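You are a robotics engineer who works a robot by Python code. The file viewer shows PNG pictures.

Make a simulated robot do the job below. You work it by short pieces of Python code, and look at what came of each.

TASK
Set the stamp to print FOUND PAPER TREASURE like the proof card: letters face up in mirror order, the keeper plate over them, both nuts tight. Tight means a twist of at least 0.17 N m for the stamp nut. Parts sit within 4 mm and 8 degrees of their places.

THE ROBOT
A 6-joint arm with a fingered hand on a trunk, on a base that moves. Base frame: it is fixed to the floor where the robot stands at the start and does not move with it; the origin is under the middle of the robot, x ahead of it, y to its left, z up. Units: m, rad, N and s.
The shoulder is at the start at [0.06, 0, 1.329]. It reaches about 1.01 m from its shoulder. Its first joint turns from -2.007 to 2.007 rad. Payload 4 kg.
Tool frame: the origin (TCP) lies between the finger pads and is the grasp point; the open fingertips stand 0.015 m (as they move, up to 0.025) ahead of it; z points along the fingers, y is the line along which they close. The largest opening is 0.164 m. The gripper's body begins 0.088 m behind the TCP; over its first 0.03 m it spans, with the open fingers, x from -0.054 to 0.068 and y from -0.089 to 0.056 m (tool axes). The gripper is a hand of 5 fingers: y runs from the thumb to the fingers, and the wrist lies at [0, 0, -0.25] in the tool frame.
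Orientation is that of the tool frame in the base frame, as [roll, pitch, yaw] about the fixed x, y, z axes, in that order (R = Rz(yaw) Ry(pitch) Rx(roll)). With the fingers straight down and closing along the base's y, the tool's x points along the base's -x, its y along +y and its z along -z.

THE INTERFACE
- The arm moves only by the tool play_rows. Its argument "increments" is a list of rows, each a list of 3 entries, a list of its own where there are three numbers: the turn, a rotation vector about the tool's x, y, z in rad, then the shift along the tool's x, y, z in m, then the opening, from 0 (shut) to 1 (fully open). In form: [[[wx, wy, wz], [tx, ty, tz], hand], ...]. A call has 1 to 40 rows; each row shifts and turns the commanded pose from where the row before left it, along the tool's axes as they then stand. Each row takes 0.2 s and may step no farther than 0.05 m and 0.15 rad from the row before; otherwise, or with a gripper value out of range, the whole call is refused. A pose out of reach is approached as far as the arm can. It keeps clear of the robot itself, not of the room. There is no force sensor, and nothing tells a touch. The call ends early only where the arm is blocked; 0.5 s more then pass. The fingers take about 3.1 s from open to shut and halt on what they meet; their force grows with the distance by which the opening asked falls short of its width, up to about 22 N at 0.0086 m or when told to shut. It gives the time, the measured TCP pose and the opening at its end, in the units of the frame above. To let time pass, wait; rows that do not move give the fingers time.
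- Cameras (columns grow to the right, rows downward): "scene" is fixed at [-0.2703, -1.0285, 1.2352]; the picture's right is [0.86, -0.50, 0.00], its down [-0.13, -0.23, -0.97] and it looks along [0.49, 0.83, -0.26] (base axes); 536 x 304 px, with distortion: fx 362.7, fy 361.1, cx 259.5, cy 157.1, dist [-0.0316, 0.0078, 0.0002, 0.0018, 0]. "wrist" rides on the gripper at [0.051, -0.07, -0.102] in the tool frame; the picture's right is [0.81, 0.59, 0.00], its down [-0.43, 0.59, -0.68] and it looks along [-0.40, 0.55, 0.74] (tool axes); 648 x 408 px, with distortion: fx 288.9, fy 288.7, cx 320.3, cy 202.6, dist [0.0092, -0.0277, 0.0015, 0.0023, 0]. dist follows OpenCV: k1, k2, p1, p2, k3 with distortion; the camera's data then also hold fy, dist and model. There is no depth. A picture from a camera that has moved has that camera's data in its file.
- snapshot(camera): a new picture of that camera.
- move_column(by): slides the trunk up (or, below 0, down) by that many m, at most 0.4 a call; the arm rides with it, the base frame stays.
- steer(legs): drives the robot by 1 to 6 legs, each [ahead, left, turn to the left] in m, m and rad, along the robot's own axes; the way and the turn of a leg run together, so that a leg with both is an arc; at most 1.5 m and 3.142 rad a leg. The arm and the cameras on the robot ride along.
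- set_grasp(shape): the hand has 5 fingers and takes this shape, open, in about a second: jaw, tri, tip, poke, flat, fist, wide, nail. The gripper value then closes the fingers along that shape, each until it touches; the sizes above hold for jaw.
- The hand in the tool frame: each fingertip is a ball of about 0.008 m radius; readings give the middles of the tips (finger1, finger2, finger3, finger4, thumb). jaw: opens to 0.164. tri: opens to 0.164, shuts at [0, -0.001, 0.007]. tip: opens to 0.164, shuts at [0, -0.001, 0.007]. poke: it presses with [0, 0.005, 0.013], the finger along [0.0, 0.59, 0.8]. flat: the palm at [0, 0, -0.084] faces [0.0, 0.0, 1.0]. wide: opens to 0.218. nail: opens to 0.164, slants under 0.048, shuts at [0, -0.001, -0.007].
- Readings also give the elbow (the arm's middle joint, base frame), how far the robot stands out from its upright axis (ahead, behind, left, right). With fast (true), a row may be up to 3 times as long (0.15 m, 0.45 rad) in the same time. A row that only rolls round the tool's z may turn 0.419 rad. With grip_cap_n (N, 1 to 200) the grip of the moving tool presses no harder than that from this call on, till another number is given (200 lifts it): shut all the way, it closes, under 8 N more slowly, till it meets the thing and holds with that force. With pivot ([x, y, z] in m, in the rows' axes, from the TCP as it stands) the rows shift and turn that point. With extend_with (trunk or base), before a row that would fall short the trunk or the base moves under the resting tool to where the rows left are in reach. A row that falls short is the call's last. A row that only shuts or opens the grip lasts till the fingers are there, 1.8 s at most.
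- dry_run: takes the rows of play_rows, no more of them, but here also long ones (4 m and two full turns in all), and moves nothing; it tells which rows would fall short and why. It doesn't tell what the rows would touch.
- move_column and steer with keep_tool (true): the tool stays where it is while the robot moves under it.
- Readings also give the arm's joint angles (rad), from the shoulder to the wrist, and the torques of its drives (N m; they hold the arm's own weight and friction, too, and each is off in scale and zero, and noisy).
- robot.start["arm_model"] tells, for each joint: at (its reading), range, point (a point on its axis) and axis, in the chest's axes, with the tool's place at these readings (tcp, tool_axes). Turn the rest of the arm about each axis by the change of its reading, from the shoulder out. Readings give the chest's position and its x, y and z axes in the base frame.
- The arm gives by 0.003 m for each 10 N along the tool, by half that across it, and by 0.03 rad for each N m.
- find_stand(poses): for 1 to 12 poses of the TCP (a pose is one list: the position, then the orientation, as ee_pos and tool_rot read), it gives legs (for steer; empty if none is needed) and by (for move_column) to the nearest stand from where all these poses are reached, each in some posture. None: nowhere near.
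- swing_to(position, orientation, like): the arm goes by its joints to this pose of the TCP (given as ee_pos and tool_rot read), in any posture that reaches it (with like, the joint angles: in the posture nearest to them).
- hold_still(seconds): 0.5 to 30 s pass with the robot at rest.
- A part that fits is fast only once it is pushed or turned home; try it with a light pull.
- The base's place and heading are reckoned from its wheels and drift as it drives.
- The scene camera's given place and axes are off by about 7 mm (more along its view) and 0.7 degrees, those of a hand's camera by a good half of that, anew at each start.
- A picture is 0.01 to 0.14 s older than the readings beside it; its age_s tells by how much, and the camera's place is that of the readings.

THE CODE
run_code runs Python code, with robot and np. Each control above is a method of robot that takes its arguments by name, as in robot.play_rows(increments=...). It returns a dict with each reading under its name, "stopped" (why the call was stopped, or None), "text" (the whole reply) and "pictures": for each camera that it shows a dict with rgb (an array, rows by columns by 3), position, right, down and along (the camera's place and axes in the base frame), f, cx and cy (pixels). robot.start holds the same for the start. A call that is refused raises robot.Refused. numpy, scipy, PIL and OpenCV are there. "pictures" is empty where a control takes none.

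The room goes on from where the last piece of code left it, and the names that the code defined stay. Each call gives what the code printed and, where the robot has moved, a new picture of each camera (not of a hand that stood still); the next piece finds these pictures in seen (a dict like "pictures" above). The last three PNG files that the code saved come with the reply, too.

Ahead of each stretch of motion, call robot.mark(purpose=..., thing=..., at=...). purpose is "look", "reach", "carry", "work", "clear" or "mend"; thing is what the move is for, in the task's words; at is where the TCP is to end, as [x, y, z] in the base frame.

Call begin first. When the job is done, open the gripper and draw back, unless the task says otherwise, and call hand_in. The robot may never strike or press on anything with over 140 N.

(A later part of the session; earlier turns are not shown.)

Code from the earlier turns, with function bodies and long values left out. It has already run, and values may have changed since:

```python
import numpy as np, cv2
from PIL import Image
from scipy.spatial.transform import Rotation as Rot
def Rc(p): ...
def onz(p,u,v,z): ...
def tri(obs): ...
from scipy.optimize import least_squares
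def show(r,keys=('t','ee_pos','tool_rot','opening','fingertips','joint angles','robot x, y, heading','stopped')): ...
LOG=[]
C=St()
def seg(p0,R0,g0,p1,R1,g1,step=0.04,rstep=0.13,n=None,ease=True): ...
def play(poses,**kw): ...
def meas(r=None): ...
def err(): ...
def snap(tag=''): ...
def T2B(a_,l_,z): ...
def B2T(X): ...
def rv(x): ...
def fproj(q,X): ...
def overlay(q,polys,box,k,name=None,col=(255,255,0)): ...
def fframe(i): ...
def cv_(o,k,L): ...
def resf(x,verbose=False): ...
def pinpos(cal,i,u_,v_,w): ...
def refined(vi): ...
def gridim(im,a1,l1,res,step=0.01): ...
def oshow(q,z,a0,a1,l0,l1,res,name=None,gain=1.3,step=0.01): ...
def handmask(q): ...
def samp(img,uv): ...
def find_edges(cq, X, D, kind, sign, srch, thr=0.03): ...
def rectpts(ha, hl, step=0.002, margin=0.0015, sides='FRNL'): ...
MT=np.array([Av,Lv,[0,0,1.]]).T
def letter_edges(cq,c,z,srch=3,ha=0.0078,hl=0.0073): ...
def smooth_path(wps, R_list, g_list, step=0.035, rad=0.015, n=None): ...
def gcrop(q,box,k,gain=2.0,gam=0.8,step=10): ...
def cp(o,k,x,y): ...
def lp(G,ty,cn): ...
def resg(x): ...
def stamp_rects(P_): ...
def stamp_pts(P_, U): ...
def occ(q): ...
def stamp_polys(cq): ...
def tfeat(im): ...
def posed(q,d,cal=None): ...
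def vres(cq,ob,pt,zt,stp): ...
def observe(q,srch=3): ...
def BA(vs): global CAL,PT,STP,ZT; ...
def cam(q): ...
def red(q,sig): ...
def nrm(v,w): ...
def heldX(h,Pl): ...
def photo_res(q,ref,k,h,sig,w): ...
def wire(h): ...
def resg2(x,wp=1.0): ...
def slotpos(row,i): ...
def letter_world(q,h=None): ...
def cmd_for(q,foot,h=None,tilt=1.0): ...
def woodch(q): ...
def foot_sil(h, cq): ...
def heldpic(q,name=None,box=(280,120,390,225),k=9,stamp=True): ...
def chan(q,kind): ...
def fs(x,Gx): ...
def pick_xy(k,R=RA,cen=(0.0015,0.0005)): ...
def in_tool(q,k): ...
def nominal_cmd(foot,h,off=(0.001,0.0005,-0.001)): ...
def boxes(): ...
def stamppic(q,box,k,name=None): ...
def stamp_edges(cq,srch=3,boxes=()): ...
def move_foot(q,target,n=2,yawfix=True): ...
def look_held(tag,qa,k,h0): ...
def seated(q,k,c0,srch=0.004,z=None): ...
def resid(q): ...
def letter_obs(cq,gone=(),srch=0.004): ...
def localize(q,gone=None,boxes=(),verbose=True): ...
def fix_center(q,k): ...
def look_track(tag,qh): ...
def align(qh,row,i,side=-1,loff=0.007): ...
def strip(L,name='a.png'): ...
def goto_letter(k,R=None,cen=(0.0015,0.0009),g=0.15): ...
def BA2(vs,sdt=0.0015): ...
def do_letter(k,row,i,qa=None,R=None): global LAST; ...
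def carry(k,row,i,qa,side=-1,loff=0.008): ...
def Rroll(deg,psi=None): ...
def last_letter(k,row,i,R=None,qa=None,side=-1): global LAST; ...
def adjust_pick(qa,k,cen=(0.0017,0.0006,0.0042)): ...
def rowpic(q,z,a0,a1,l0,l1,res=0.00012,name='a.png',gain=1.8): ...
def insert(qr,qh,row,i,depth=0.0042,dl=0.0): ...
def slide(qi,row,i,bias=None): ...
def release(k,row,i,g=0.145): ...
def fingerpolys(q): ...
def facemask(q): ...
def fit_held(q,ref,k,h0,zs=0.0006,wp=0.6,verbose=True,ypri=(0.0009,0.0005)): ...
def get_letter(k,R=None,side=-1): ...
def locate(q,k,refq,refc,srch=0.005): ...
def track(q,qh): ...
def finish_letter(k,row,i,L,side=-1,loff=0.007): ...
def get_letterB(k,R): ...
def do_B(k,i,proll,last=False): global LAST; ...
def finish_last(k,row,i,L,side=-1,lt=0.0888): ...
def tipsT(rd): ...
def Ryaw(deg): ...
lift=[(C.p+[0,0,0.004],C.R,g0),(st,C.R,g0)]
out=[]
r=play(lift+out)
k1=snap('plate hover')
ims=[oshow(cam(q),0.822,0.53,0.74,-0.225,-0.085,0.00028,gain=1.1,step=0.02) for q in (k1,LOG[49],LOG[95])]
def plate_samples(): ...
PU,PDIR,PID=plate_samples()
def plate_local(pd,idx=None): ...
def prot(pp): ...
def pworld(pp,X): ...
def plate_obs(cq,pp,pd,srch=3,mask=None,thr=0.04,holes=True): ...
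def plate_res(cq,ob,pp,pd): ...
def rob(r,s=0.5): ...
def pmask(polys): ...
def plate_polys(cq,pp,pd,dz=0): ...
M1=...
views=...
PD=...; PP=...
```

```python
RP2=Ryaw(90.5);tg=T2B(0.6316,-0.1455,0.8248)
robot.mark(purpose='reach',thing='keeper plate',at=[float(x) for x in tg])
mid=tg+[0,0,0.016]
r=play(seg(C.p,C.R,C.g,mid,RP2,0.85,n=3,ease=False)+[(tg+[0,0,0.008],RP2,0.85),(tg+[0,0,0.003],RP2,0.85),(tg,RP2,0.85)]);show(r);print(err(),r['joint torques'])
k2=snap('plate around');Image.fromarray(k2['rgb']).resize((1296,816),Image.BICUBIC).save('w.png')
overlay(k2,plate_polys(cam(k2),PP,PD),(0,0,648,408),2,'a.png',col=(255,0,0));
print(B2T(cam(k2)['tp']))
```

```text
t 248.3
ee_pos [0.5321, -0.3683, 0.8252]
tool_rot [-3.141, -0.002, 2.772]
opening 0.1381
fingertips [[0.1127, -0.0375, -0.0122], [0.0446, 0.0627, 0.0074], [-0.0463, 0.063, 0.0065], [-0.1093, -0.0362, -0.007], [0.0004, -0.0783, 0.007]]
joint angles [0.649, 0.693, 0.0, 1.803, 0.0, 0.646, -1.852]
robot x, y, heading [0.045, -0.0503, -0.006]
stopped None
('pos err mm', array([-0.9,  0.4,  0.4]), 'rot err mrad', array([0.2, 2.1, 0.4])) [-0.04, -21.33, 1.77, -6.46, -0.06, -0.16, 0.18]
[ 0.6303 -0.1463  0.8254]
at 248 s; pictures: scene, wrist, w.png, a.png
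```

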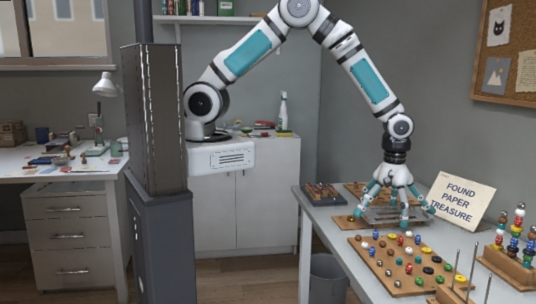

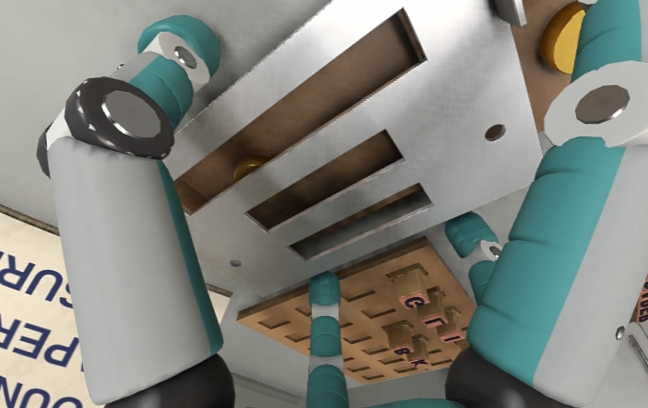

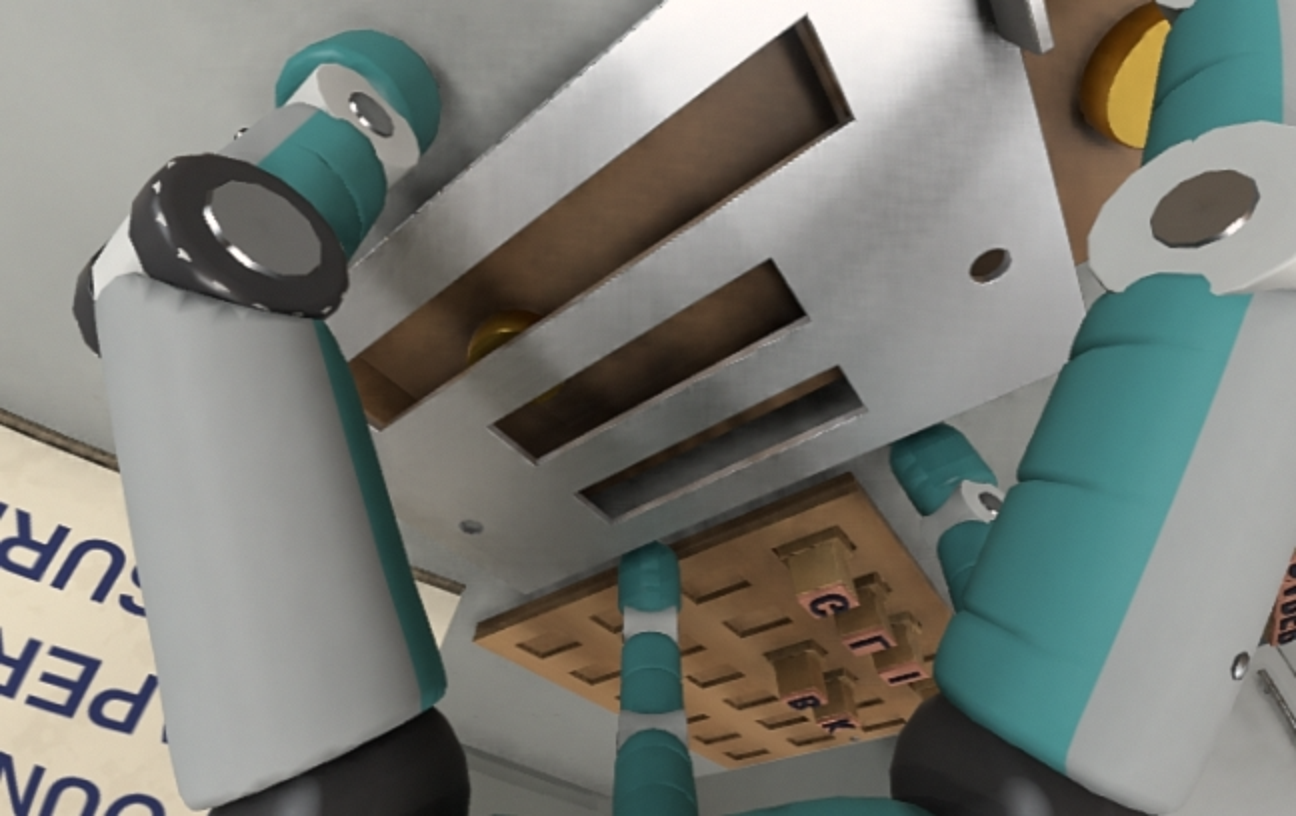

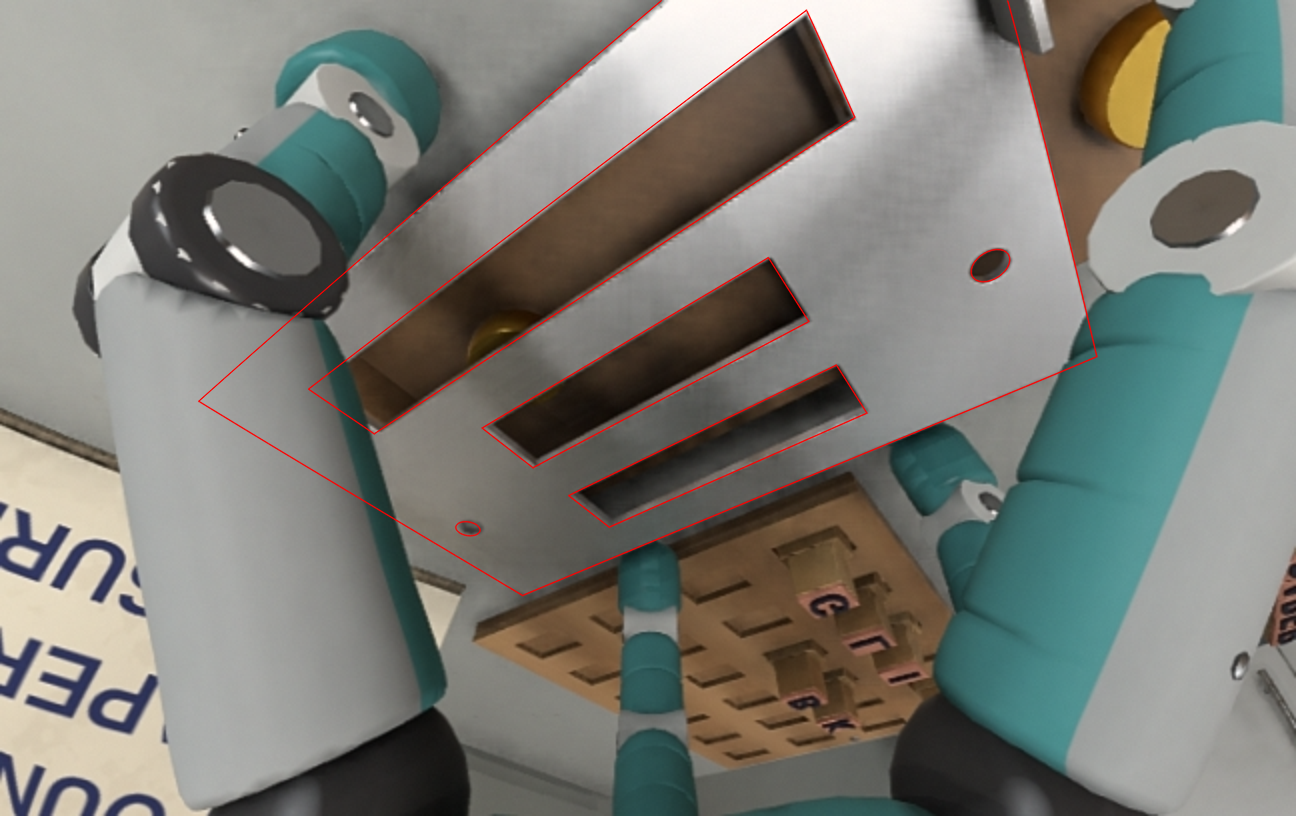

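```python
c2=cam(k2)
for u,v in [(0,207),(57,232),(208,285),(232,293)]: print(B2T(onz(c2,u,v,0.80)).round(3))
for u,v in [(32,150),(250,247)]: print(B2T(onz(cam(k1),u,v,0.80)).round(3))
p_,R_=meas();print([B2T(p_+R_@np.array(t)).round(3) for t in r['fingertips']])
s=robot.snapshot(camera='scene')['pictures']['scene']
Image.fromarray(gcrop(s,(335,150,500,260),9,gain=1.1,gam=1)).save('c.png')
k2b=snap('plate around');Image.fromarray(gcrop(k2b,(0,100,250,408),4,gain=1.1,gam=1)).save('a.png')
```

```text
[ 0.81  -0.241  0.8  ]
[ 0.802 -0.208  0.8  ]
[ 0.77  -0.108  0.8  ]
[ 0.764 -0.088  0.8  ]
[ 0.815 -0.261  0.8  ]
[ 0.765 -0.089  0.8  ]
[array([ 0.518, -0.184,  0.838]), array([ 0.585, -0.083,  0.818]), array([ 0.676, -0.082,  0.819]), array([ 0.74 , -0.181,  0.832]), array([ 0.631, -0.224,  0.818])]
at 248 s; pictures: c.png, a.png
```

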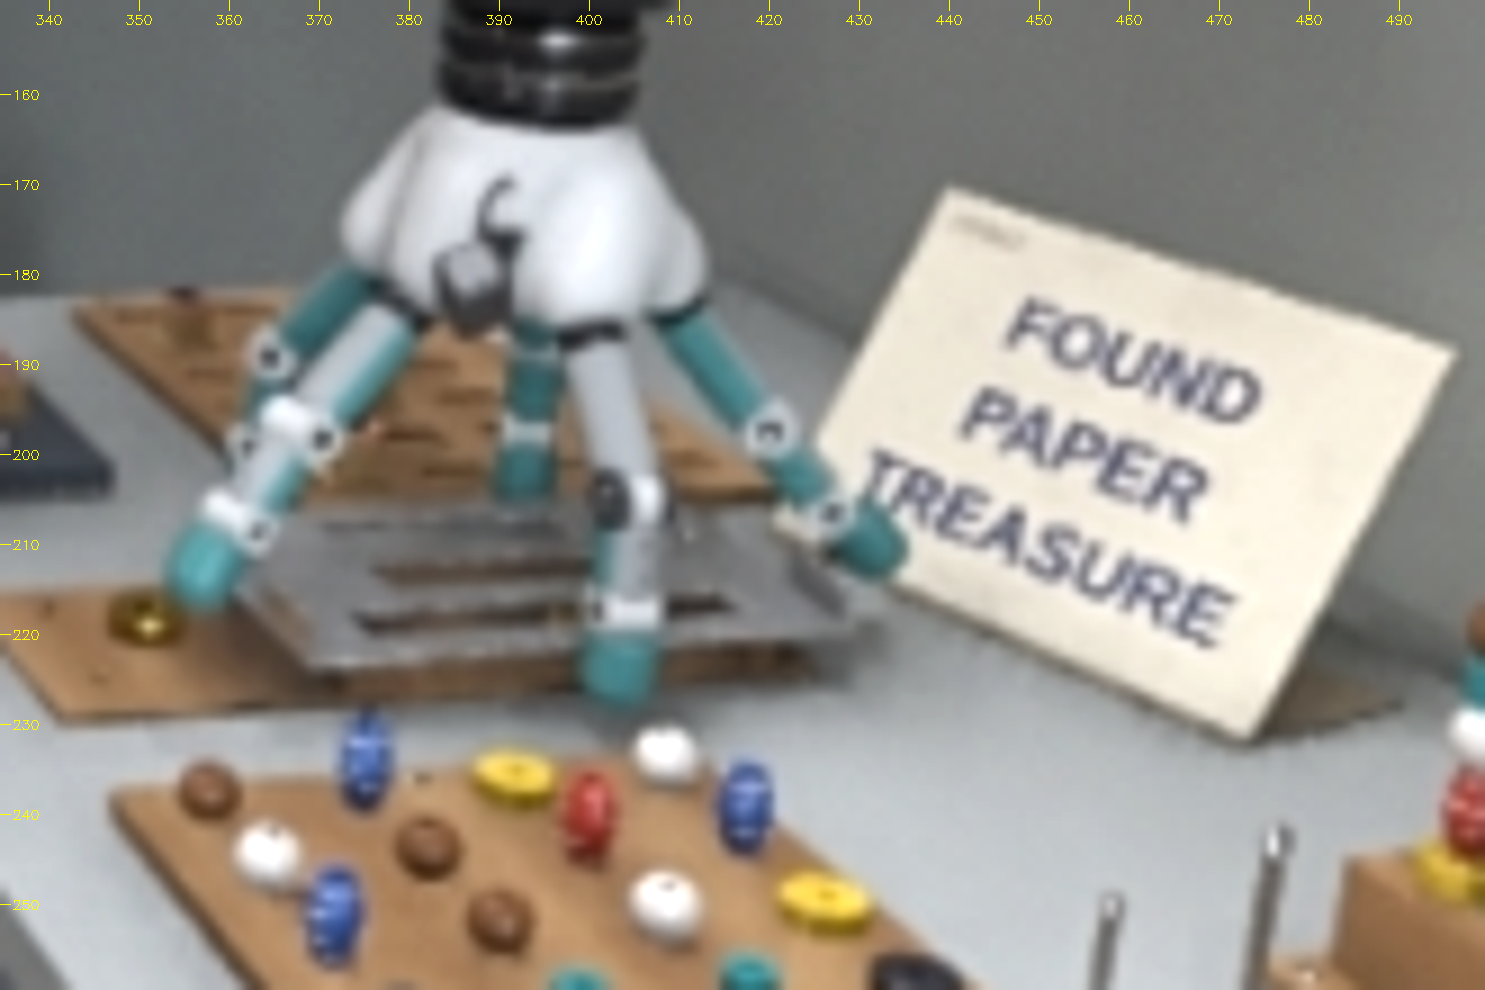

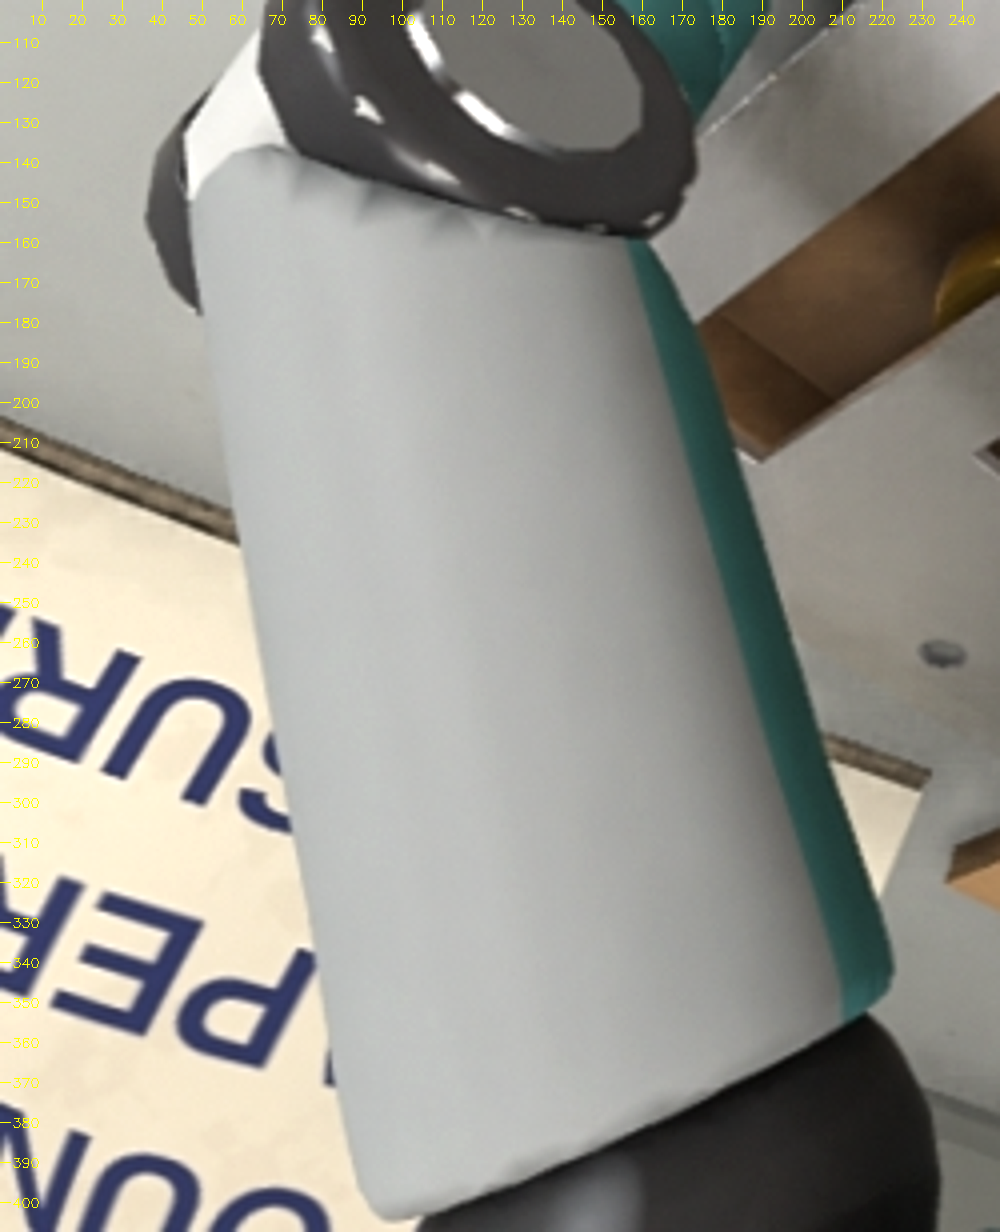

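```python
M2=pmask([[(0,0),(228,0),(228,70),(182,130),(180,175),(228,340),(240,408),(0,408)],[(538,110),(565,60),(565,0),(648,0),(648,408),(440,408),(440,205),(520,195)],[(305,262),(345,262),(350,408),(300,408)],[(485,0),(540,0),(540,35),(485,35)]])
def fit_plate(cq,pp0,mask,pd=None,srchs=(4,2),sig=(0.005,0.005,0.005,0.03,0.03,0.03),verbose=True):
    pd=PD if pd is None else pd;pp=pp0.copy()
    for srch in srchs:
        o=plate_obs(cq,pp,pd,srch,mask)
        so=least_squares(lambda x:np.r_[rob(plate_res(cq,o,x,pd))*np.where(o['wall'],0.4,1),(x-pp0)/sig],pp,x_scale=1e-3);pp=so.x
    rr=plate_res(cq,o,pp,pd)
    if verbose: print('plate',pp[:3].round(4),'tilt deg',np.degrees(pp[3:5]).round(2),'yaw',np.degrees(pp[5]).round(2),'n',len(rr),'med',np.median(np.abs(rr)).round(2))
    return pp,o
pp2,o2=fit_plate(c2,PP,M2);pp1,o1=fit_plate(cam(k1),PP,M1)
# tab corner in two views
X,e_=tri([(cam(k1),197.5,193.0),(cam(LOG[49]),*fproj(cam(LOG[49]),T2B(0.7262,-0.1975,0.822))[0])]);print(B2T(X),e_)
for z in (0.835,0.84,0.845): print(z,B2T(onz(cam(k1),197.5,193.0,z)).round(4),B2T(onz(c2,524,26,z)).round(4))
```

```text
plate [ 0.6312 -0.153   0.8218] tilt deg [ 0.18 -0.07] yaw 90.63 n 406 med 0.19
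plate [ 0.6314 -0.1537  0.8226] tilt deg [-0.03 -0.07] yaw 90.5 n 485 med 0.14
[ 0.7165 -0.1755  0.8338] [0.0008, 0.0008]
0.835 [ 0.7164 -0.1758  0.835 ] [ 0.545  -0.1763  0.835 ]
0.84 [ 0.7116 -0.1776  0.84  ] [ 0.5469 -0.1789  0.84  ]
0.845 [ 0.7069 -0.1795  0.845 ] [ 0.5489 -0.1815  0.845 ]
at 248 s; pictures: none, as the robot has not moved
```

```python
GP=0.715
r=play([(C.p,C.R,GP)]);show(r);print(err(),r['joint torques'])
k3=snap('plate closed');c3=cam(k3);pp3,o3=fit_plate(c3,pp2,M2)
overlay(k3,plate_polys(c3,pp3,PD),(0,0,648,408),2,'a.png',col=(255,0,0));
```

```text
t 249.6
ee_pos [0.5309, -0.3707, 0.8262]
tool_rot [-3.139, -0.004, 2.772]
opening 0.1045
fingertips [[0.1034, -0.0346, -0.0037], [0.0315, 0.0471, 0.0063], [-0.0308, 0.0463, 0.0059], [-0.1029, -0.0339, -0.0027], [0.0, -0.0648, 0.0076]]
joint angles [0.649, 0.693, 0.0, 1.803, -0.003, 0.649, -1.847]
robot x, y, heading [0.045, -0.0503, -0.006]
stopped None
('pos err mm', array([-2.1, -2. ,  1.4]), 'rot err mrad', array([-1. ,  4.7,  0.4])) [-0.55, -20.26, 1.75, -7.34, 0.0, -0.26, 0.16]
plate [ 0.6322 -0.1538  0.8252] tilt deg [0.45 0.08] yaw 91.12 n 71 med 0.54
at 250 s; pictures: scene, wrist, a.png
```

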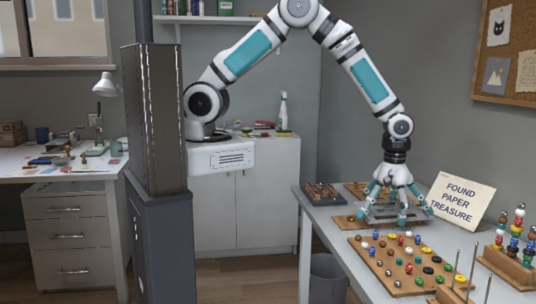

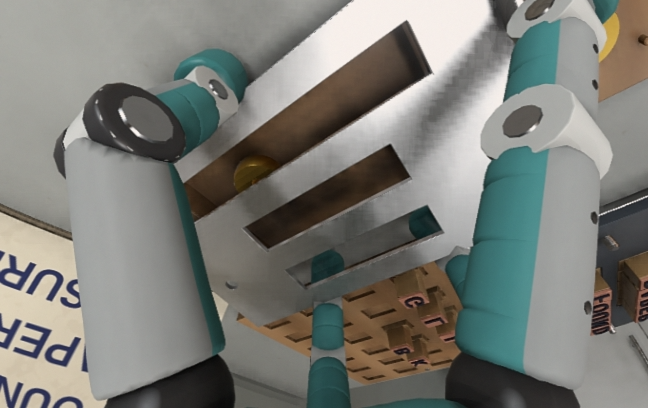

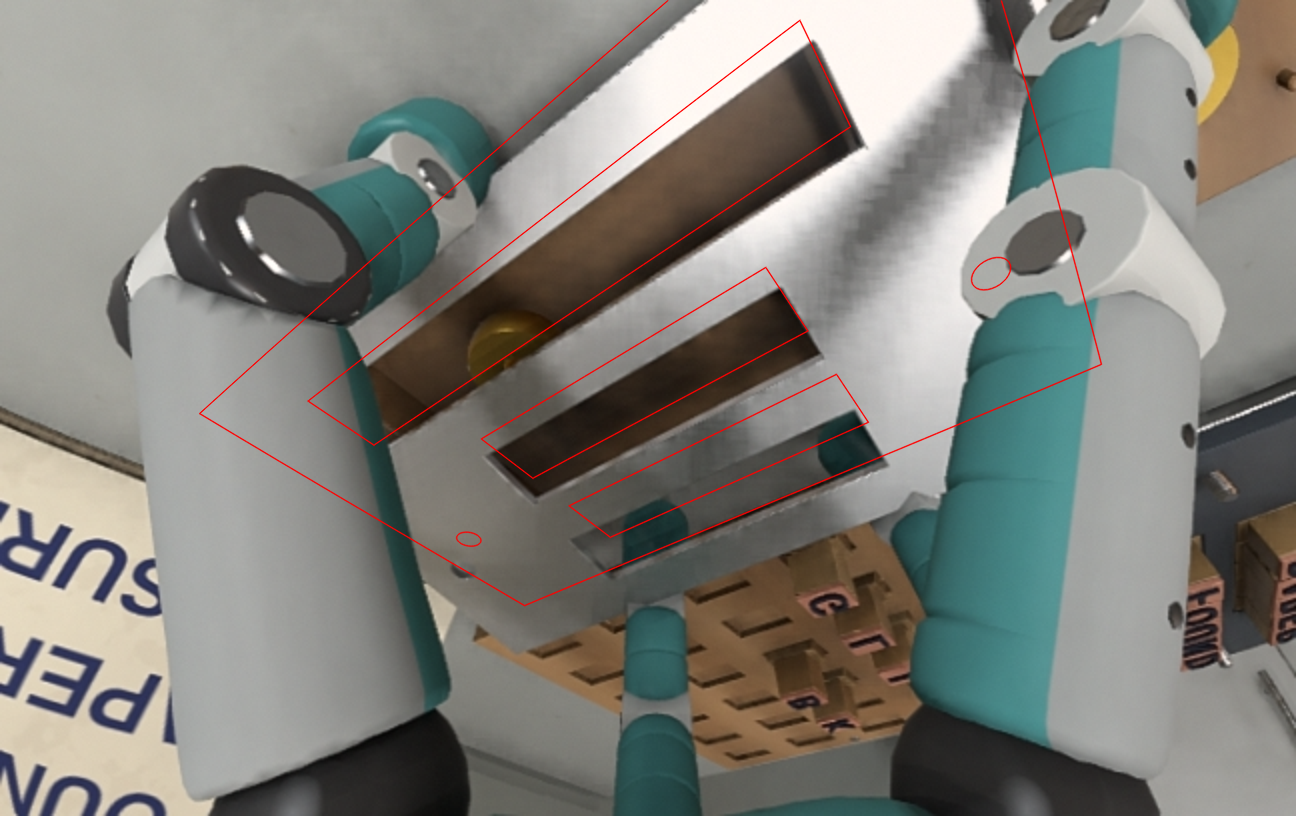

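```python
def corner(w,su,sv,pd=None):
    pd=PD if pd is None else pd
    return np.array([[pd[3],0,-pd[3]][w]+su*pd[0],sv*[pd[1],pd[1],pd[2]][w],0])
def pnp_plate(cq,pts,pp0):
    X=np.array([p[0] for p in pts]);uv=np.array([p[1] for p in pts],float)
    so=least_squares(lambda x:(fproj(cq,pworld(x,X))-uv).ravel(),pp0,x_scale=1e-3);print('pnp rms',np.sqrt((so.fun**2).mean()).round(2));return so.x
pts=[(corner(2,-1,1),(407,21)),(corner(2,1,1),(432,73)),(corner(1,-1,1),(391,144)),(corner(1,1,1),(411,178)),(corner(1,1,-1),(268,250)),(corner(1,-1,-1),(243,228)),(corner(0,-1,1),(428,205)),(corner(0,1,1),(444,232)),(corner(0,1,-1),(305,288)),(corner(0,-1,-1),(285,271))]
M3=pmask([[(0,0),(200,40),(252,45),(252,100),(185,165),(228,340),(240,408),(0,408)],[(500,0),(648,0),(648,408),(440,408),(440,245),(468,230),(476,130),(500,90)],[(305,296),(345,296),(350,408),(300,408)]])
pp3=pnp_plate(c3,pts,pp2);pp3,o3=fit_plate(c3,pp3,M3)
def in_hand(cq,pp):
    R=cq['tR'].T@prot(pp);t=cq['tR'].T@(MT@pp[:3]-cq['tp']);return t,R
t_,R_=in_hand(c3,pp3);print('centre in tool',(t_*1000).round(1));print('thumb edge',((t_-R_[:,0]*PD[4])*1000).round(1),'finger edge',((t_+R_[:,0]*PD[4])*1000).round(1))
for sg in((1,1),(1,-1),(-1,1),(-1,-1)): print(sg,B2T(pworld(pp3,np.array([[sg[0]*PD[4],sg[1]*PD[5],0]])))[0].round(4))
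overlay(k3,plate_polys(c3,pp3,PD),(0,0,648,408),2,'a.png',col=(255,0,0));
s=robot.snapshot(camera='scene')['pictures']['scene']
Image.fromarray(gcrop(s,(335,150,460,250),11,gain=1.1,gam=1)).save('c.png')
```

```text
pnp rms 0.9
plate [ 0.6316 -0.1516  0.8315] tilt deg [10.03 -0.88] yaw 90.18 n 315 med 0.25
centre in tool [-1.4 -4.4 -5.5]
thumb edge [ -1.2 -59.2   4.3] finger edge [ -1.5  50.4 -15.3]
(1, 1) [ 0.5434 -0.097   0.8398]
(1, -1) [ 0.7193 -0.0967  0.8426]
(-1, 1) [ 0.5439 -0.2066  0.8204]
(-1, -1) [ 0.7198 -0.2063  0.8232]
at 250 s; pictures: a.png, c.png
```

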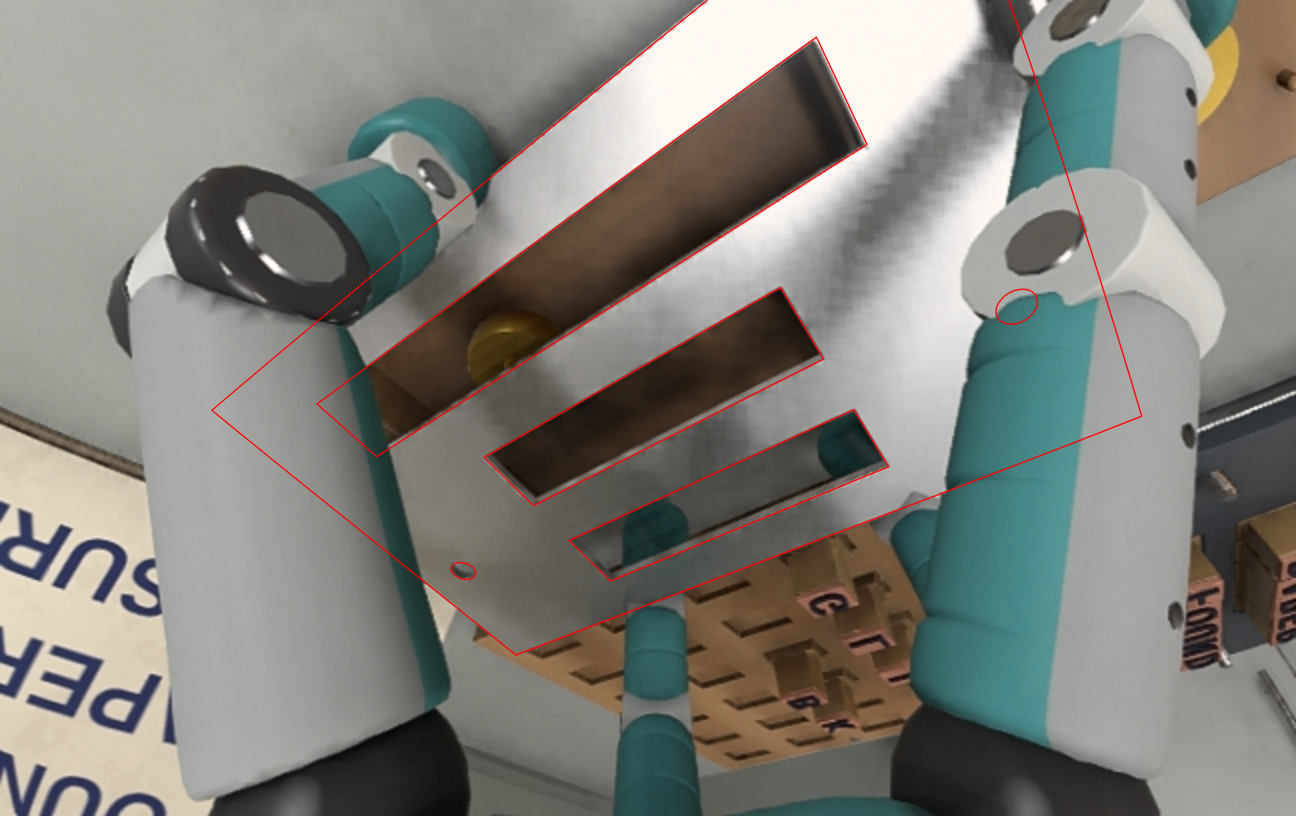

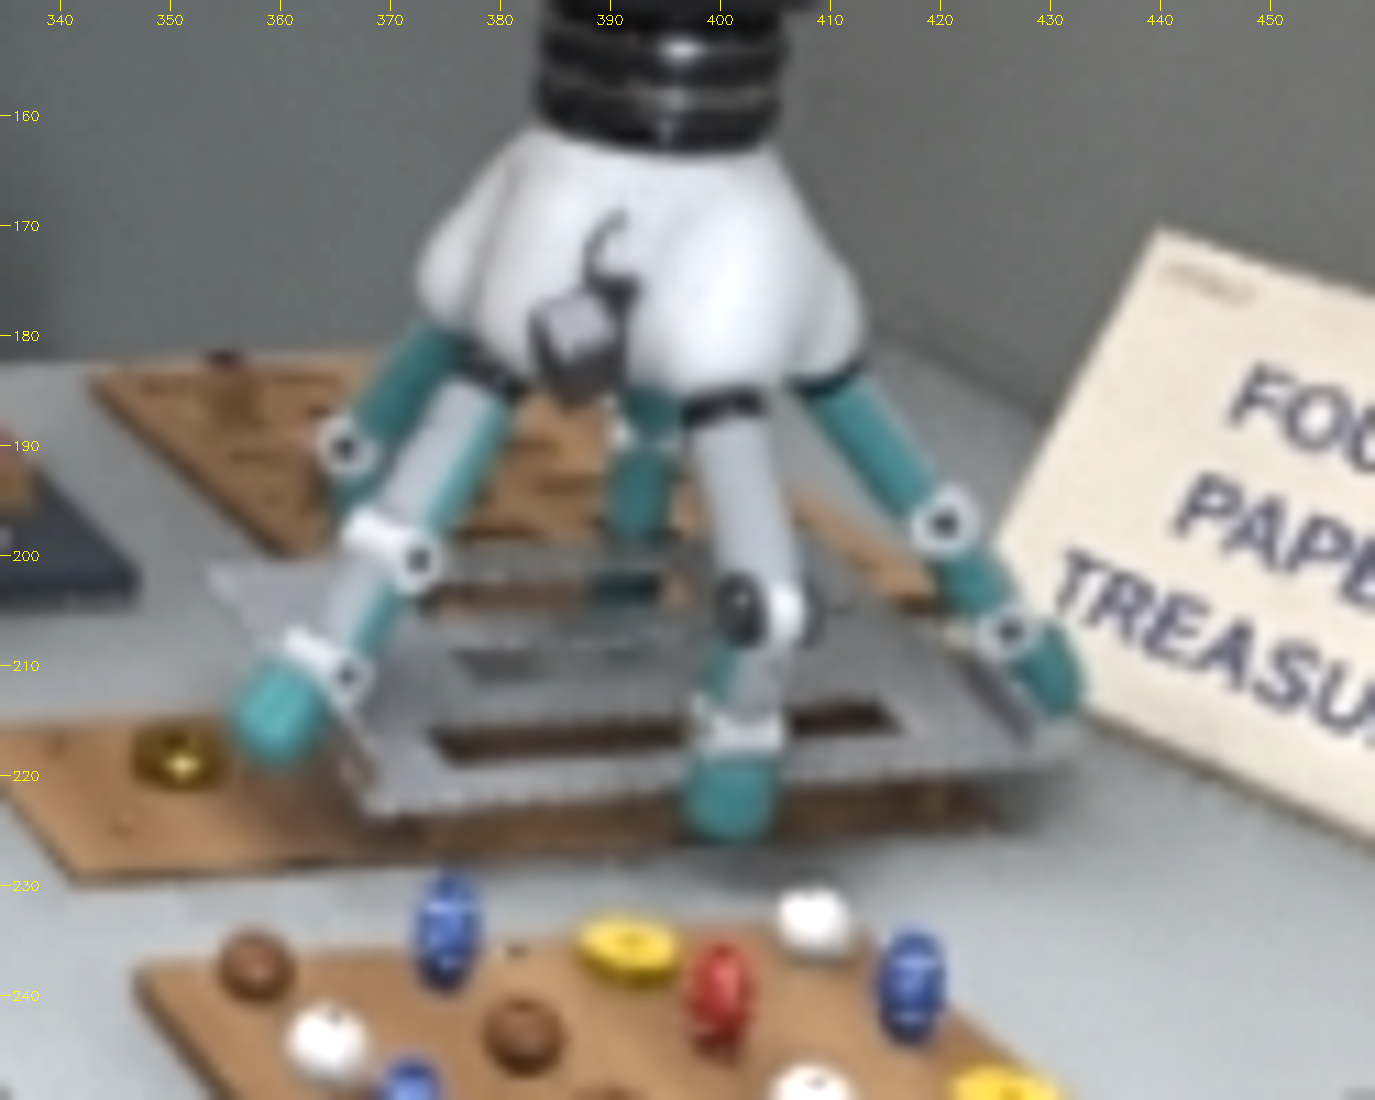

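```python
robot.mark(purpose='mend',thing='keeper plate',at=[float(x) for x in C.p])
r=play([(C.p,C.R,g) for g in (0.745,0.77,0.795,0.83)]);show(r);print(err(),r['joint torques'])
k4=snap('plate eased');c4=cam(k4);pp4,o4=fit_plate(c4,pp2,M2,srchs=(8,4,2))
t_,R_=in_hand(c4,pp4);print('centre in tool',(t_*1000).round(1));print('thumb edge',((t_-R_[:,0]*PD[4])*1000).round(1),'finger edge',((t_+R_[:,0]*PD[4])*1000).round(1))
overlay(k4,plate_polys(c4,pp4,PD),(0,0,648,408),2,'a.png',col=(255,0,0));
```

```text
t 252.3
ee_pos [0.5323, -0.3689, 0.825]
tool_rot [-3.141, -0.002, 2.772]
opening 0.1351
fingertips [[0.1128, -0.0365, -0.0106], [0.0434, 0.0611, 0.0065], [-0.045, 0.0609, 0.0076], [-0.1126, -0.0371, -0.0114], [0.0, -0.0762, 0.0071]]
joint angles [0.651, 0.693, 0.0, 1.803, 0.0, 0.646, -1.854]
robot x, y, heading [0.045, -0.0503, -0.006]
stopped None
('pos err mm', array([-0.7, -0.2,  0.2]), 'rot err mrad', array([0.2, 2.1, 0.4])) [0.0, -20.82, 1.8, -6.72, 0.0, -0.1, 0.18]
plate [ 0.6341 -0.1554  0.8217] tilt deg [0.05 0.01] yaw 90.19 n 381 med 0.19
centre in tool [-3.2 -8.4  3.7]
thumb edge [ -2.8 -64.1   3.7] finger edge [-3.5 47.3  3.6]
at 252 s; pictures: scene, wrist, a.png
```

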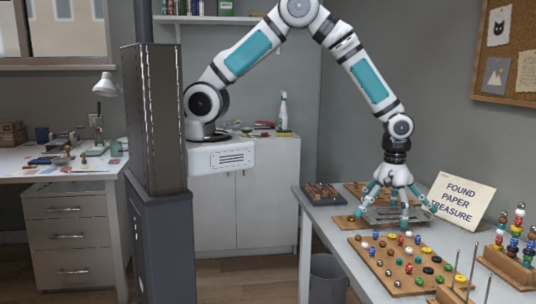

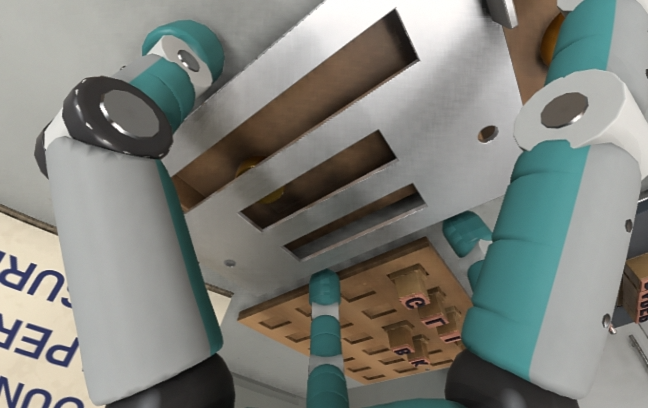

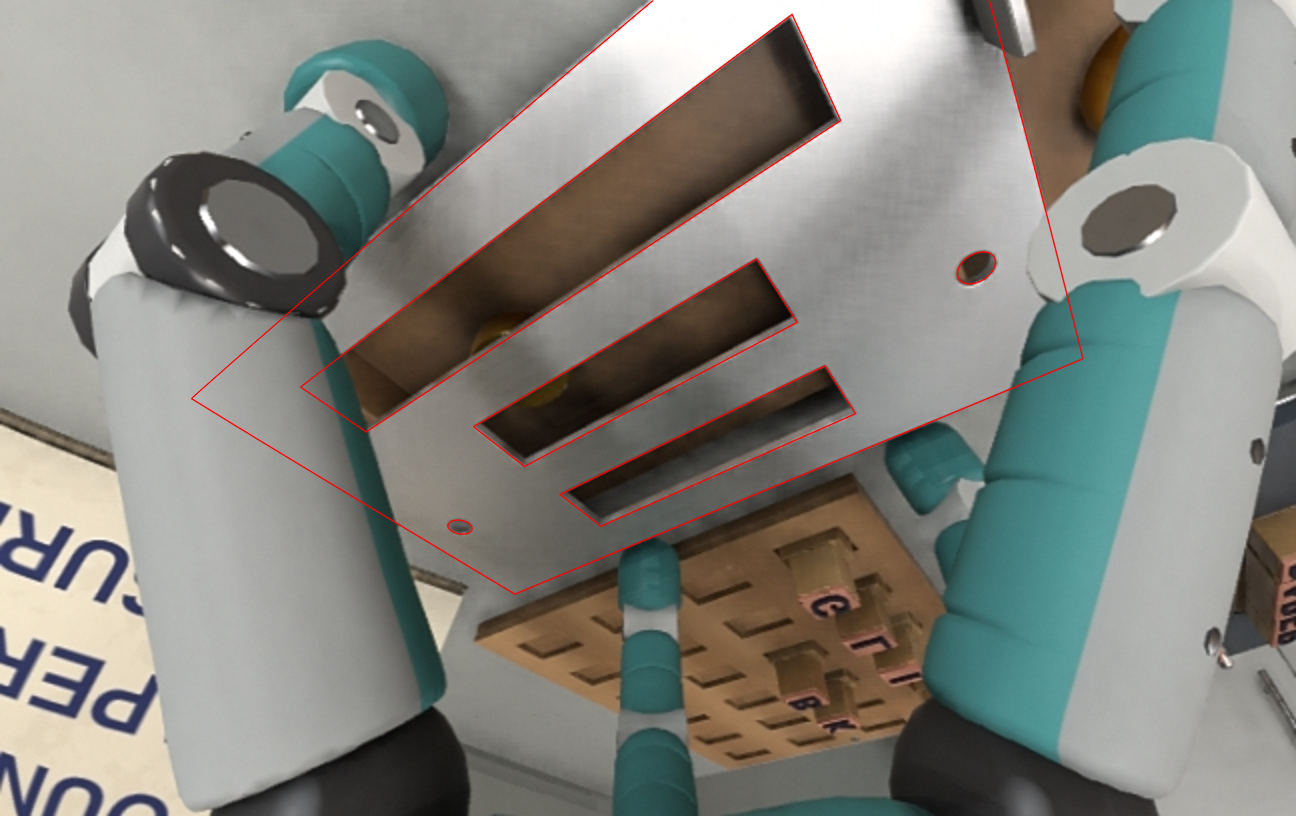

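```python
tg=C.p+T2B(0.003,-0.0015,0.0029);RP3=Ryaw(90.2)
robot.mark(purpose='reach',thing='keeper plate',at=[float(x) for x in tg])
r=play([(tg,RP3,0.80)]);print(err())
k5=snap('plate around');c5=cam(k5);pp5,o5=fit_plate(c5,pp4,M2)
t_,R_=in_hand(c5,pp5);print('centre in tool',(t_*1000).round(1),r['fingertips'])
```

```text
('pos err mm', array([-2.2, -1.1,  0.5]), 'rot err mrad', array([0.2, 2.1, 5.7]))
plate [ 0.6333 -0.1556  0.8215] tilt deg [ 0.08 -0.02] yaw 90.19 n 393 med 0.19
centre in tool [-0.2 -6.9  6.8] [[0.1115, -0.0366, -0.0099], [0.0429, 0.0585, 0.0073], [-0.0431, 0.0595, 0.0069], [-0.1117, -0.0357, -0.0101], [0.0002, -0.0726, 0.0068]]
at 253 s; pictures: scene, wrist
```

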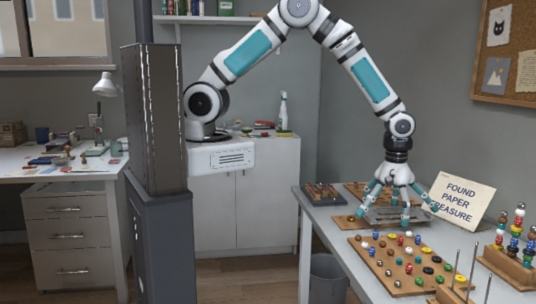

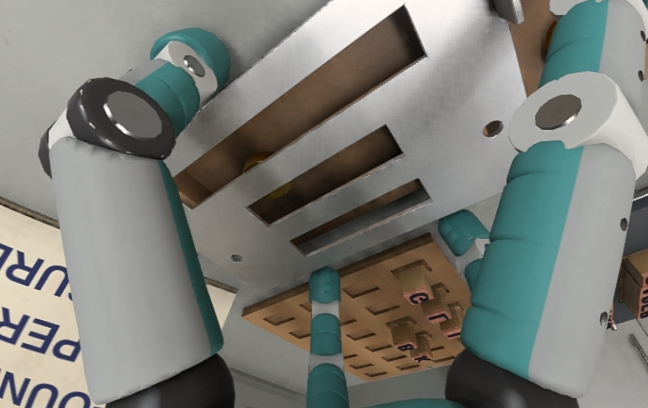

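```python
GP=0.72
r=play([(C.p,C.R,GP)],grip_cap_n=8);show(r);print(err(),r['joint torques'])
k6=snap('plate closed');c6=cam(k6);pp6,o6=fit_plate(c6,pp5,M3,srchs=(8,4,2))
def hand_report(cq,pp):
    t_,R_=in_hand(cq,pp);print('centre in tool',(t_*1000).round(1),'thumb edge',((t_-R_[:,0]*PD[4])*1000).round(1),'finger edge',((t_+R_[:,0]*PD[4])*1000).round(1),'ends z',((t_+R_[:,1]*PD[5])[2]*1000).round(1),((t_-R_[:,1]*PD[5])[2]*1000).round(1))
hand_report(c6,pp6)
overlay(k6,plate_polys(c6,pp6,PD),(0,0,648,408),2,'a.png',col=(255,0,0));
```

```text
t 253.7
ee_pos [0.533, -0.3721, 0.8279]
tool_rot [-3.141, -0.002, 2.772]
opening 0.1221
fingertips [[0.1103, -0.036, -0.0083], [0.0387, 0.0561, 0.0063], [-0.0382, 0.055, 0.0058], [-0.1104, -0.0351, -0.0087], [-0.0002, -0.0686, 0.0067]]
joint angles [0.653, 0.693, 0.0, 1.792, 0.0, 0.656, -1.854]
robot x, y, heading [0.045, -0.0503, -0.006]
stopped None
('pos err mm', array([-2.3, -0.9,  0.2]), 'rot err mrad', array([0.2, 2.1, 5.7])) [0.11, -20.65, 1.83, -7.07, 0.0, -0.18, 0.15]
plate [ 0.6334 -0.1552  0.8215] tilt deg [ 0.13 -0.03] yaw 90.32 n 350 med 0.22
centre in tool [-0.5 -6.7  6.6] thumb edge [ -0.4 -62.4   6.7] finger edge [-0.7 49.   6.5] ends z 6.8 6.5
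at 254 s; pictures: scene, wrist, a.png
```

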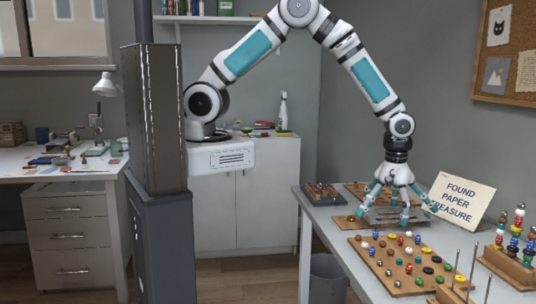

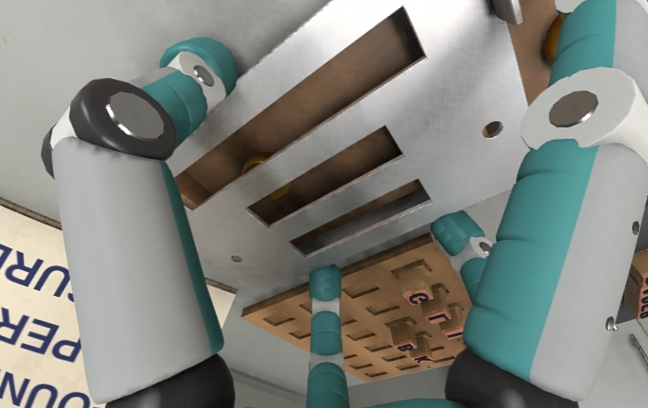

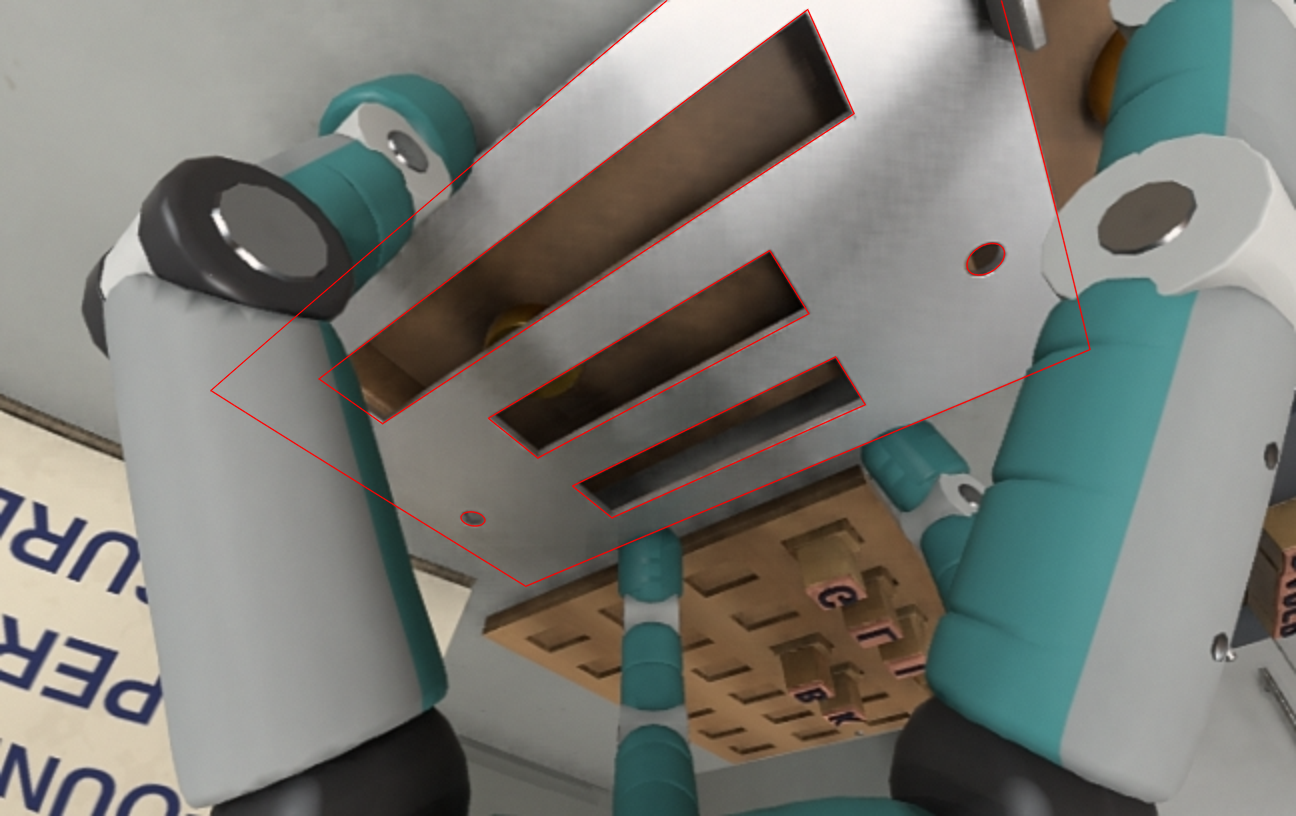

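```python
robot.mark(purpose='carry',thing='keeper plate',at=[float(x) for x in T2B(0.504,0.0587,0.823)])
r=play([(C.p+[0,0,0.001],C.R,GP),(C.p+[0,0,0.003],C.R,GP),(C.p+[0,0,0.007],C.R,GP)]);show(r);print(err(),r['joint torques'])
def pose_from_hand(cq,t_,R_):
    R=MT.T@cq['tR']@R_;yaw=np.arctan2(R[1,0],R[0,0]);w=Rot.from_matrix(R@rv([0,0,-yaw])).as_rotvec()
    return np.r_[MT.T@(cq['tp']+cq['tR']@t_),w[0],w[1],yaw+w[2]]
k7=snap('plate lifted');c7=cam(k7);pp7,o7=fit_plate(c7,pose_from_hand(c7,*in_hand(c6,pp6)),M3,srchs=(8,4,2));hand_report(c7,pp7)
overlay(k7,plate_polys(c7,pp7,PD),(0,0,648,408),2,'a.png',col=(255,0,0));
```

```text
t 254.8
ee_pos [0.5331, -0.3715, 0.8359]
tool_rot [-3.141, -0.002, 2.772]
opening 0.1188
fingertips [[0.1021, -0.0334, -0.0016], [0.0402, 0.0547, 0.0062], [-0.0394, 0.0533, 0.0064], [-0.1008, -0.0325, -0.0024], [-0.0001, -0.0705, 0.0059]]
joint angles [0.654, 0.679, 0.0, 1.794, 0.002, 0.668, -1.855]
robot x, y, heading [0.045, -0.0503, -0.006]
stopped None
('pos err mm', array([-2.2, -0.3,  1.2]), 'rot err mrad', array([0.2, 2.1, 5.7])) [-0.23, -21.77, 1.77, -7.09, -0.04, -0.22, 0.2]
plate [ 0.6333 -0.1564  0.8285] tilt deg [0.26 0.06] yaw 90.36 n 365 med 0.23
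centre in tool [-0.5 -7.3  6.6] thumb edge [ -0.4 -63.    6.8] finger edge [-0.7 48.4  6.4] ends z 6.7 6.5
at 255 s; pictures: scene, wrist, a.png
```

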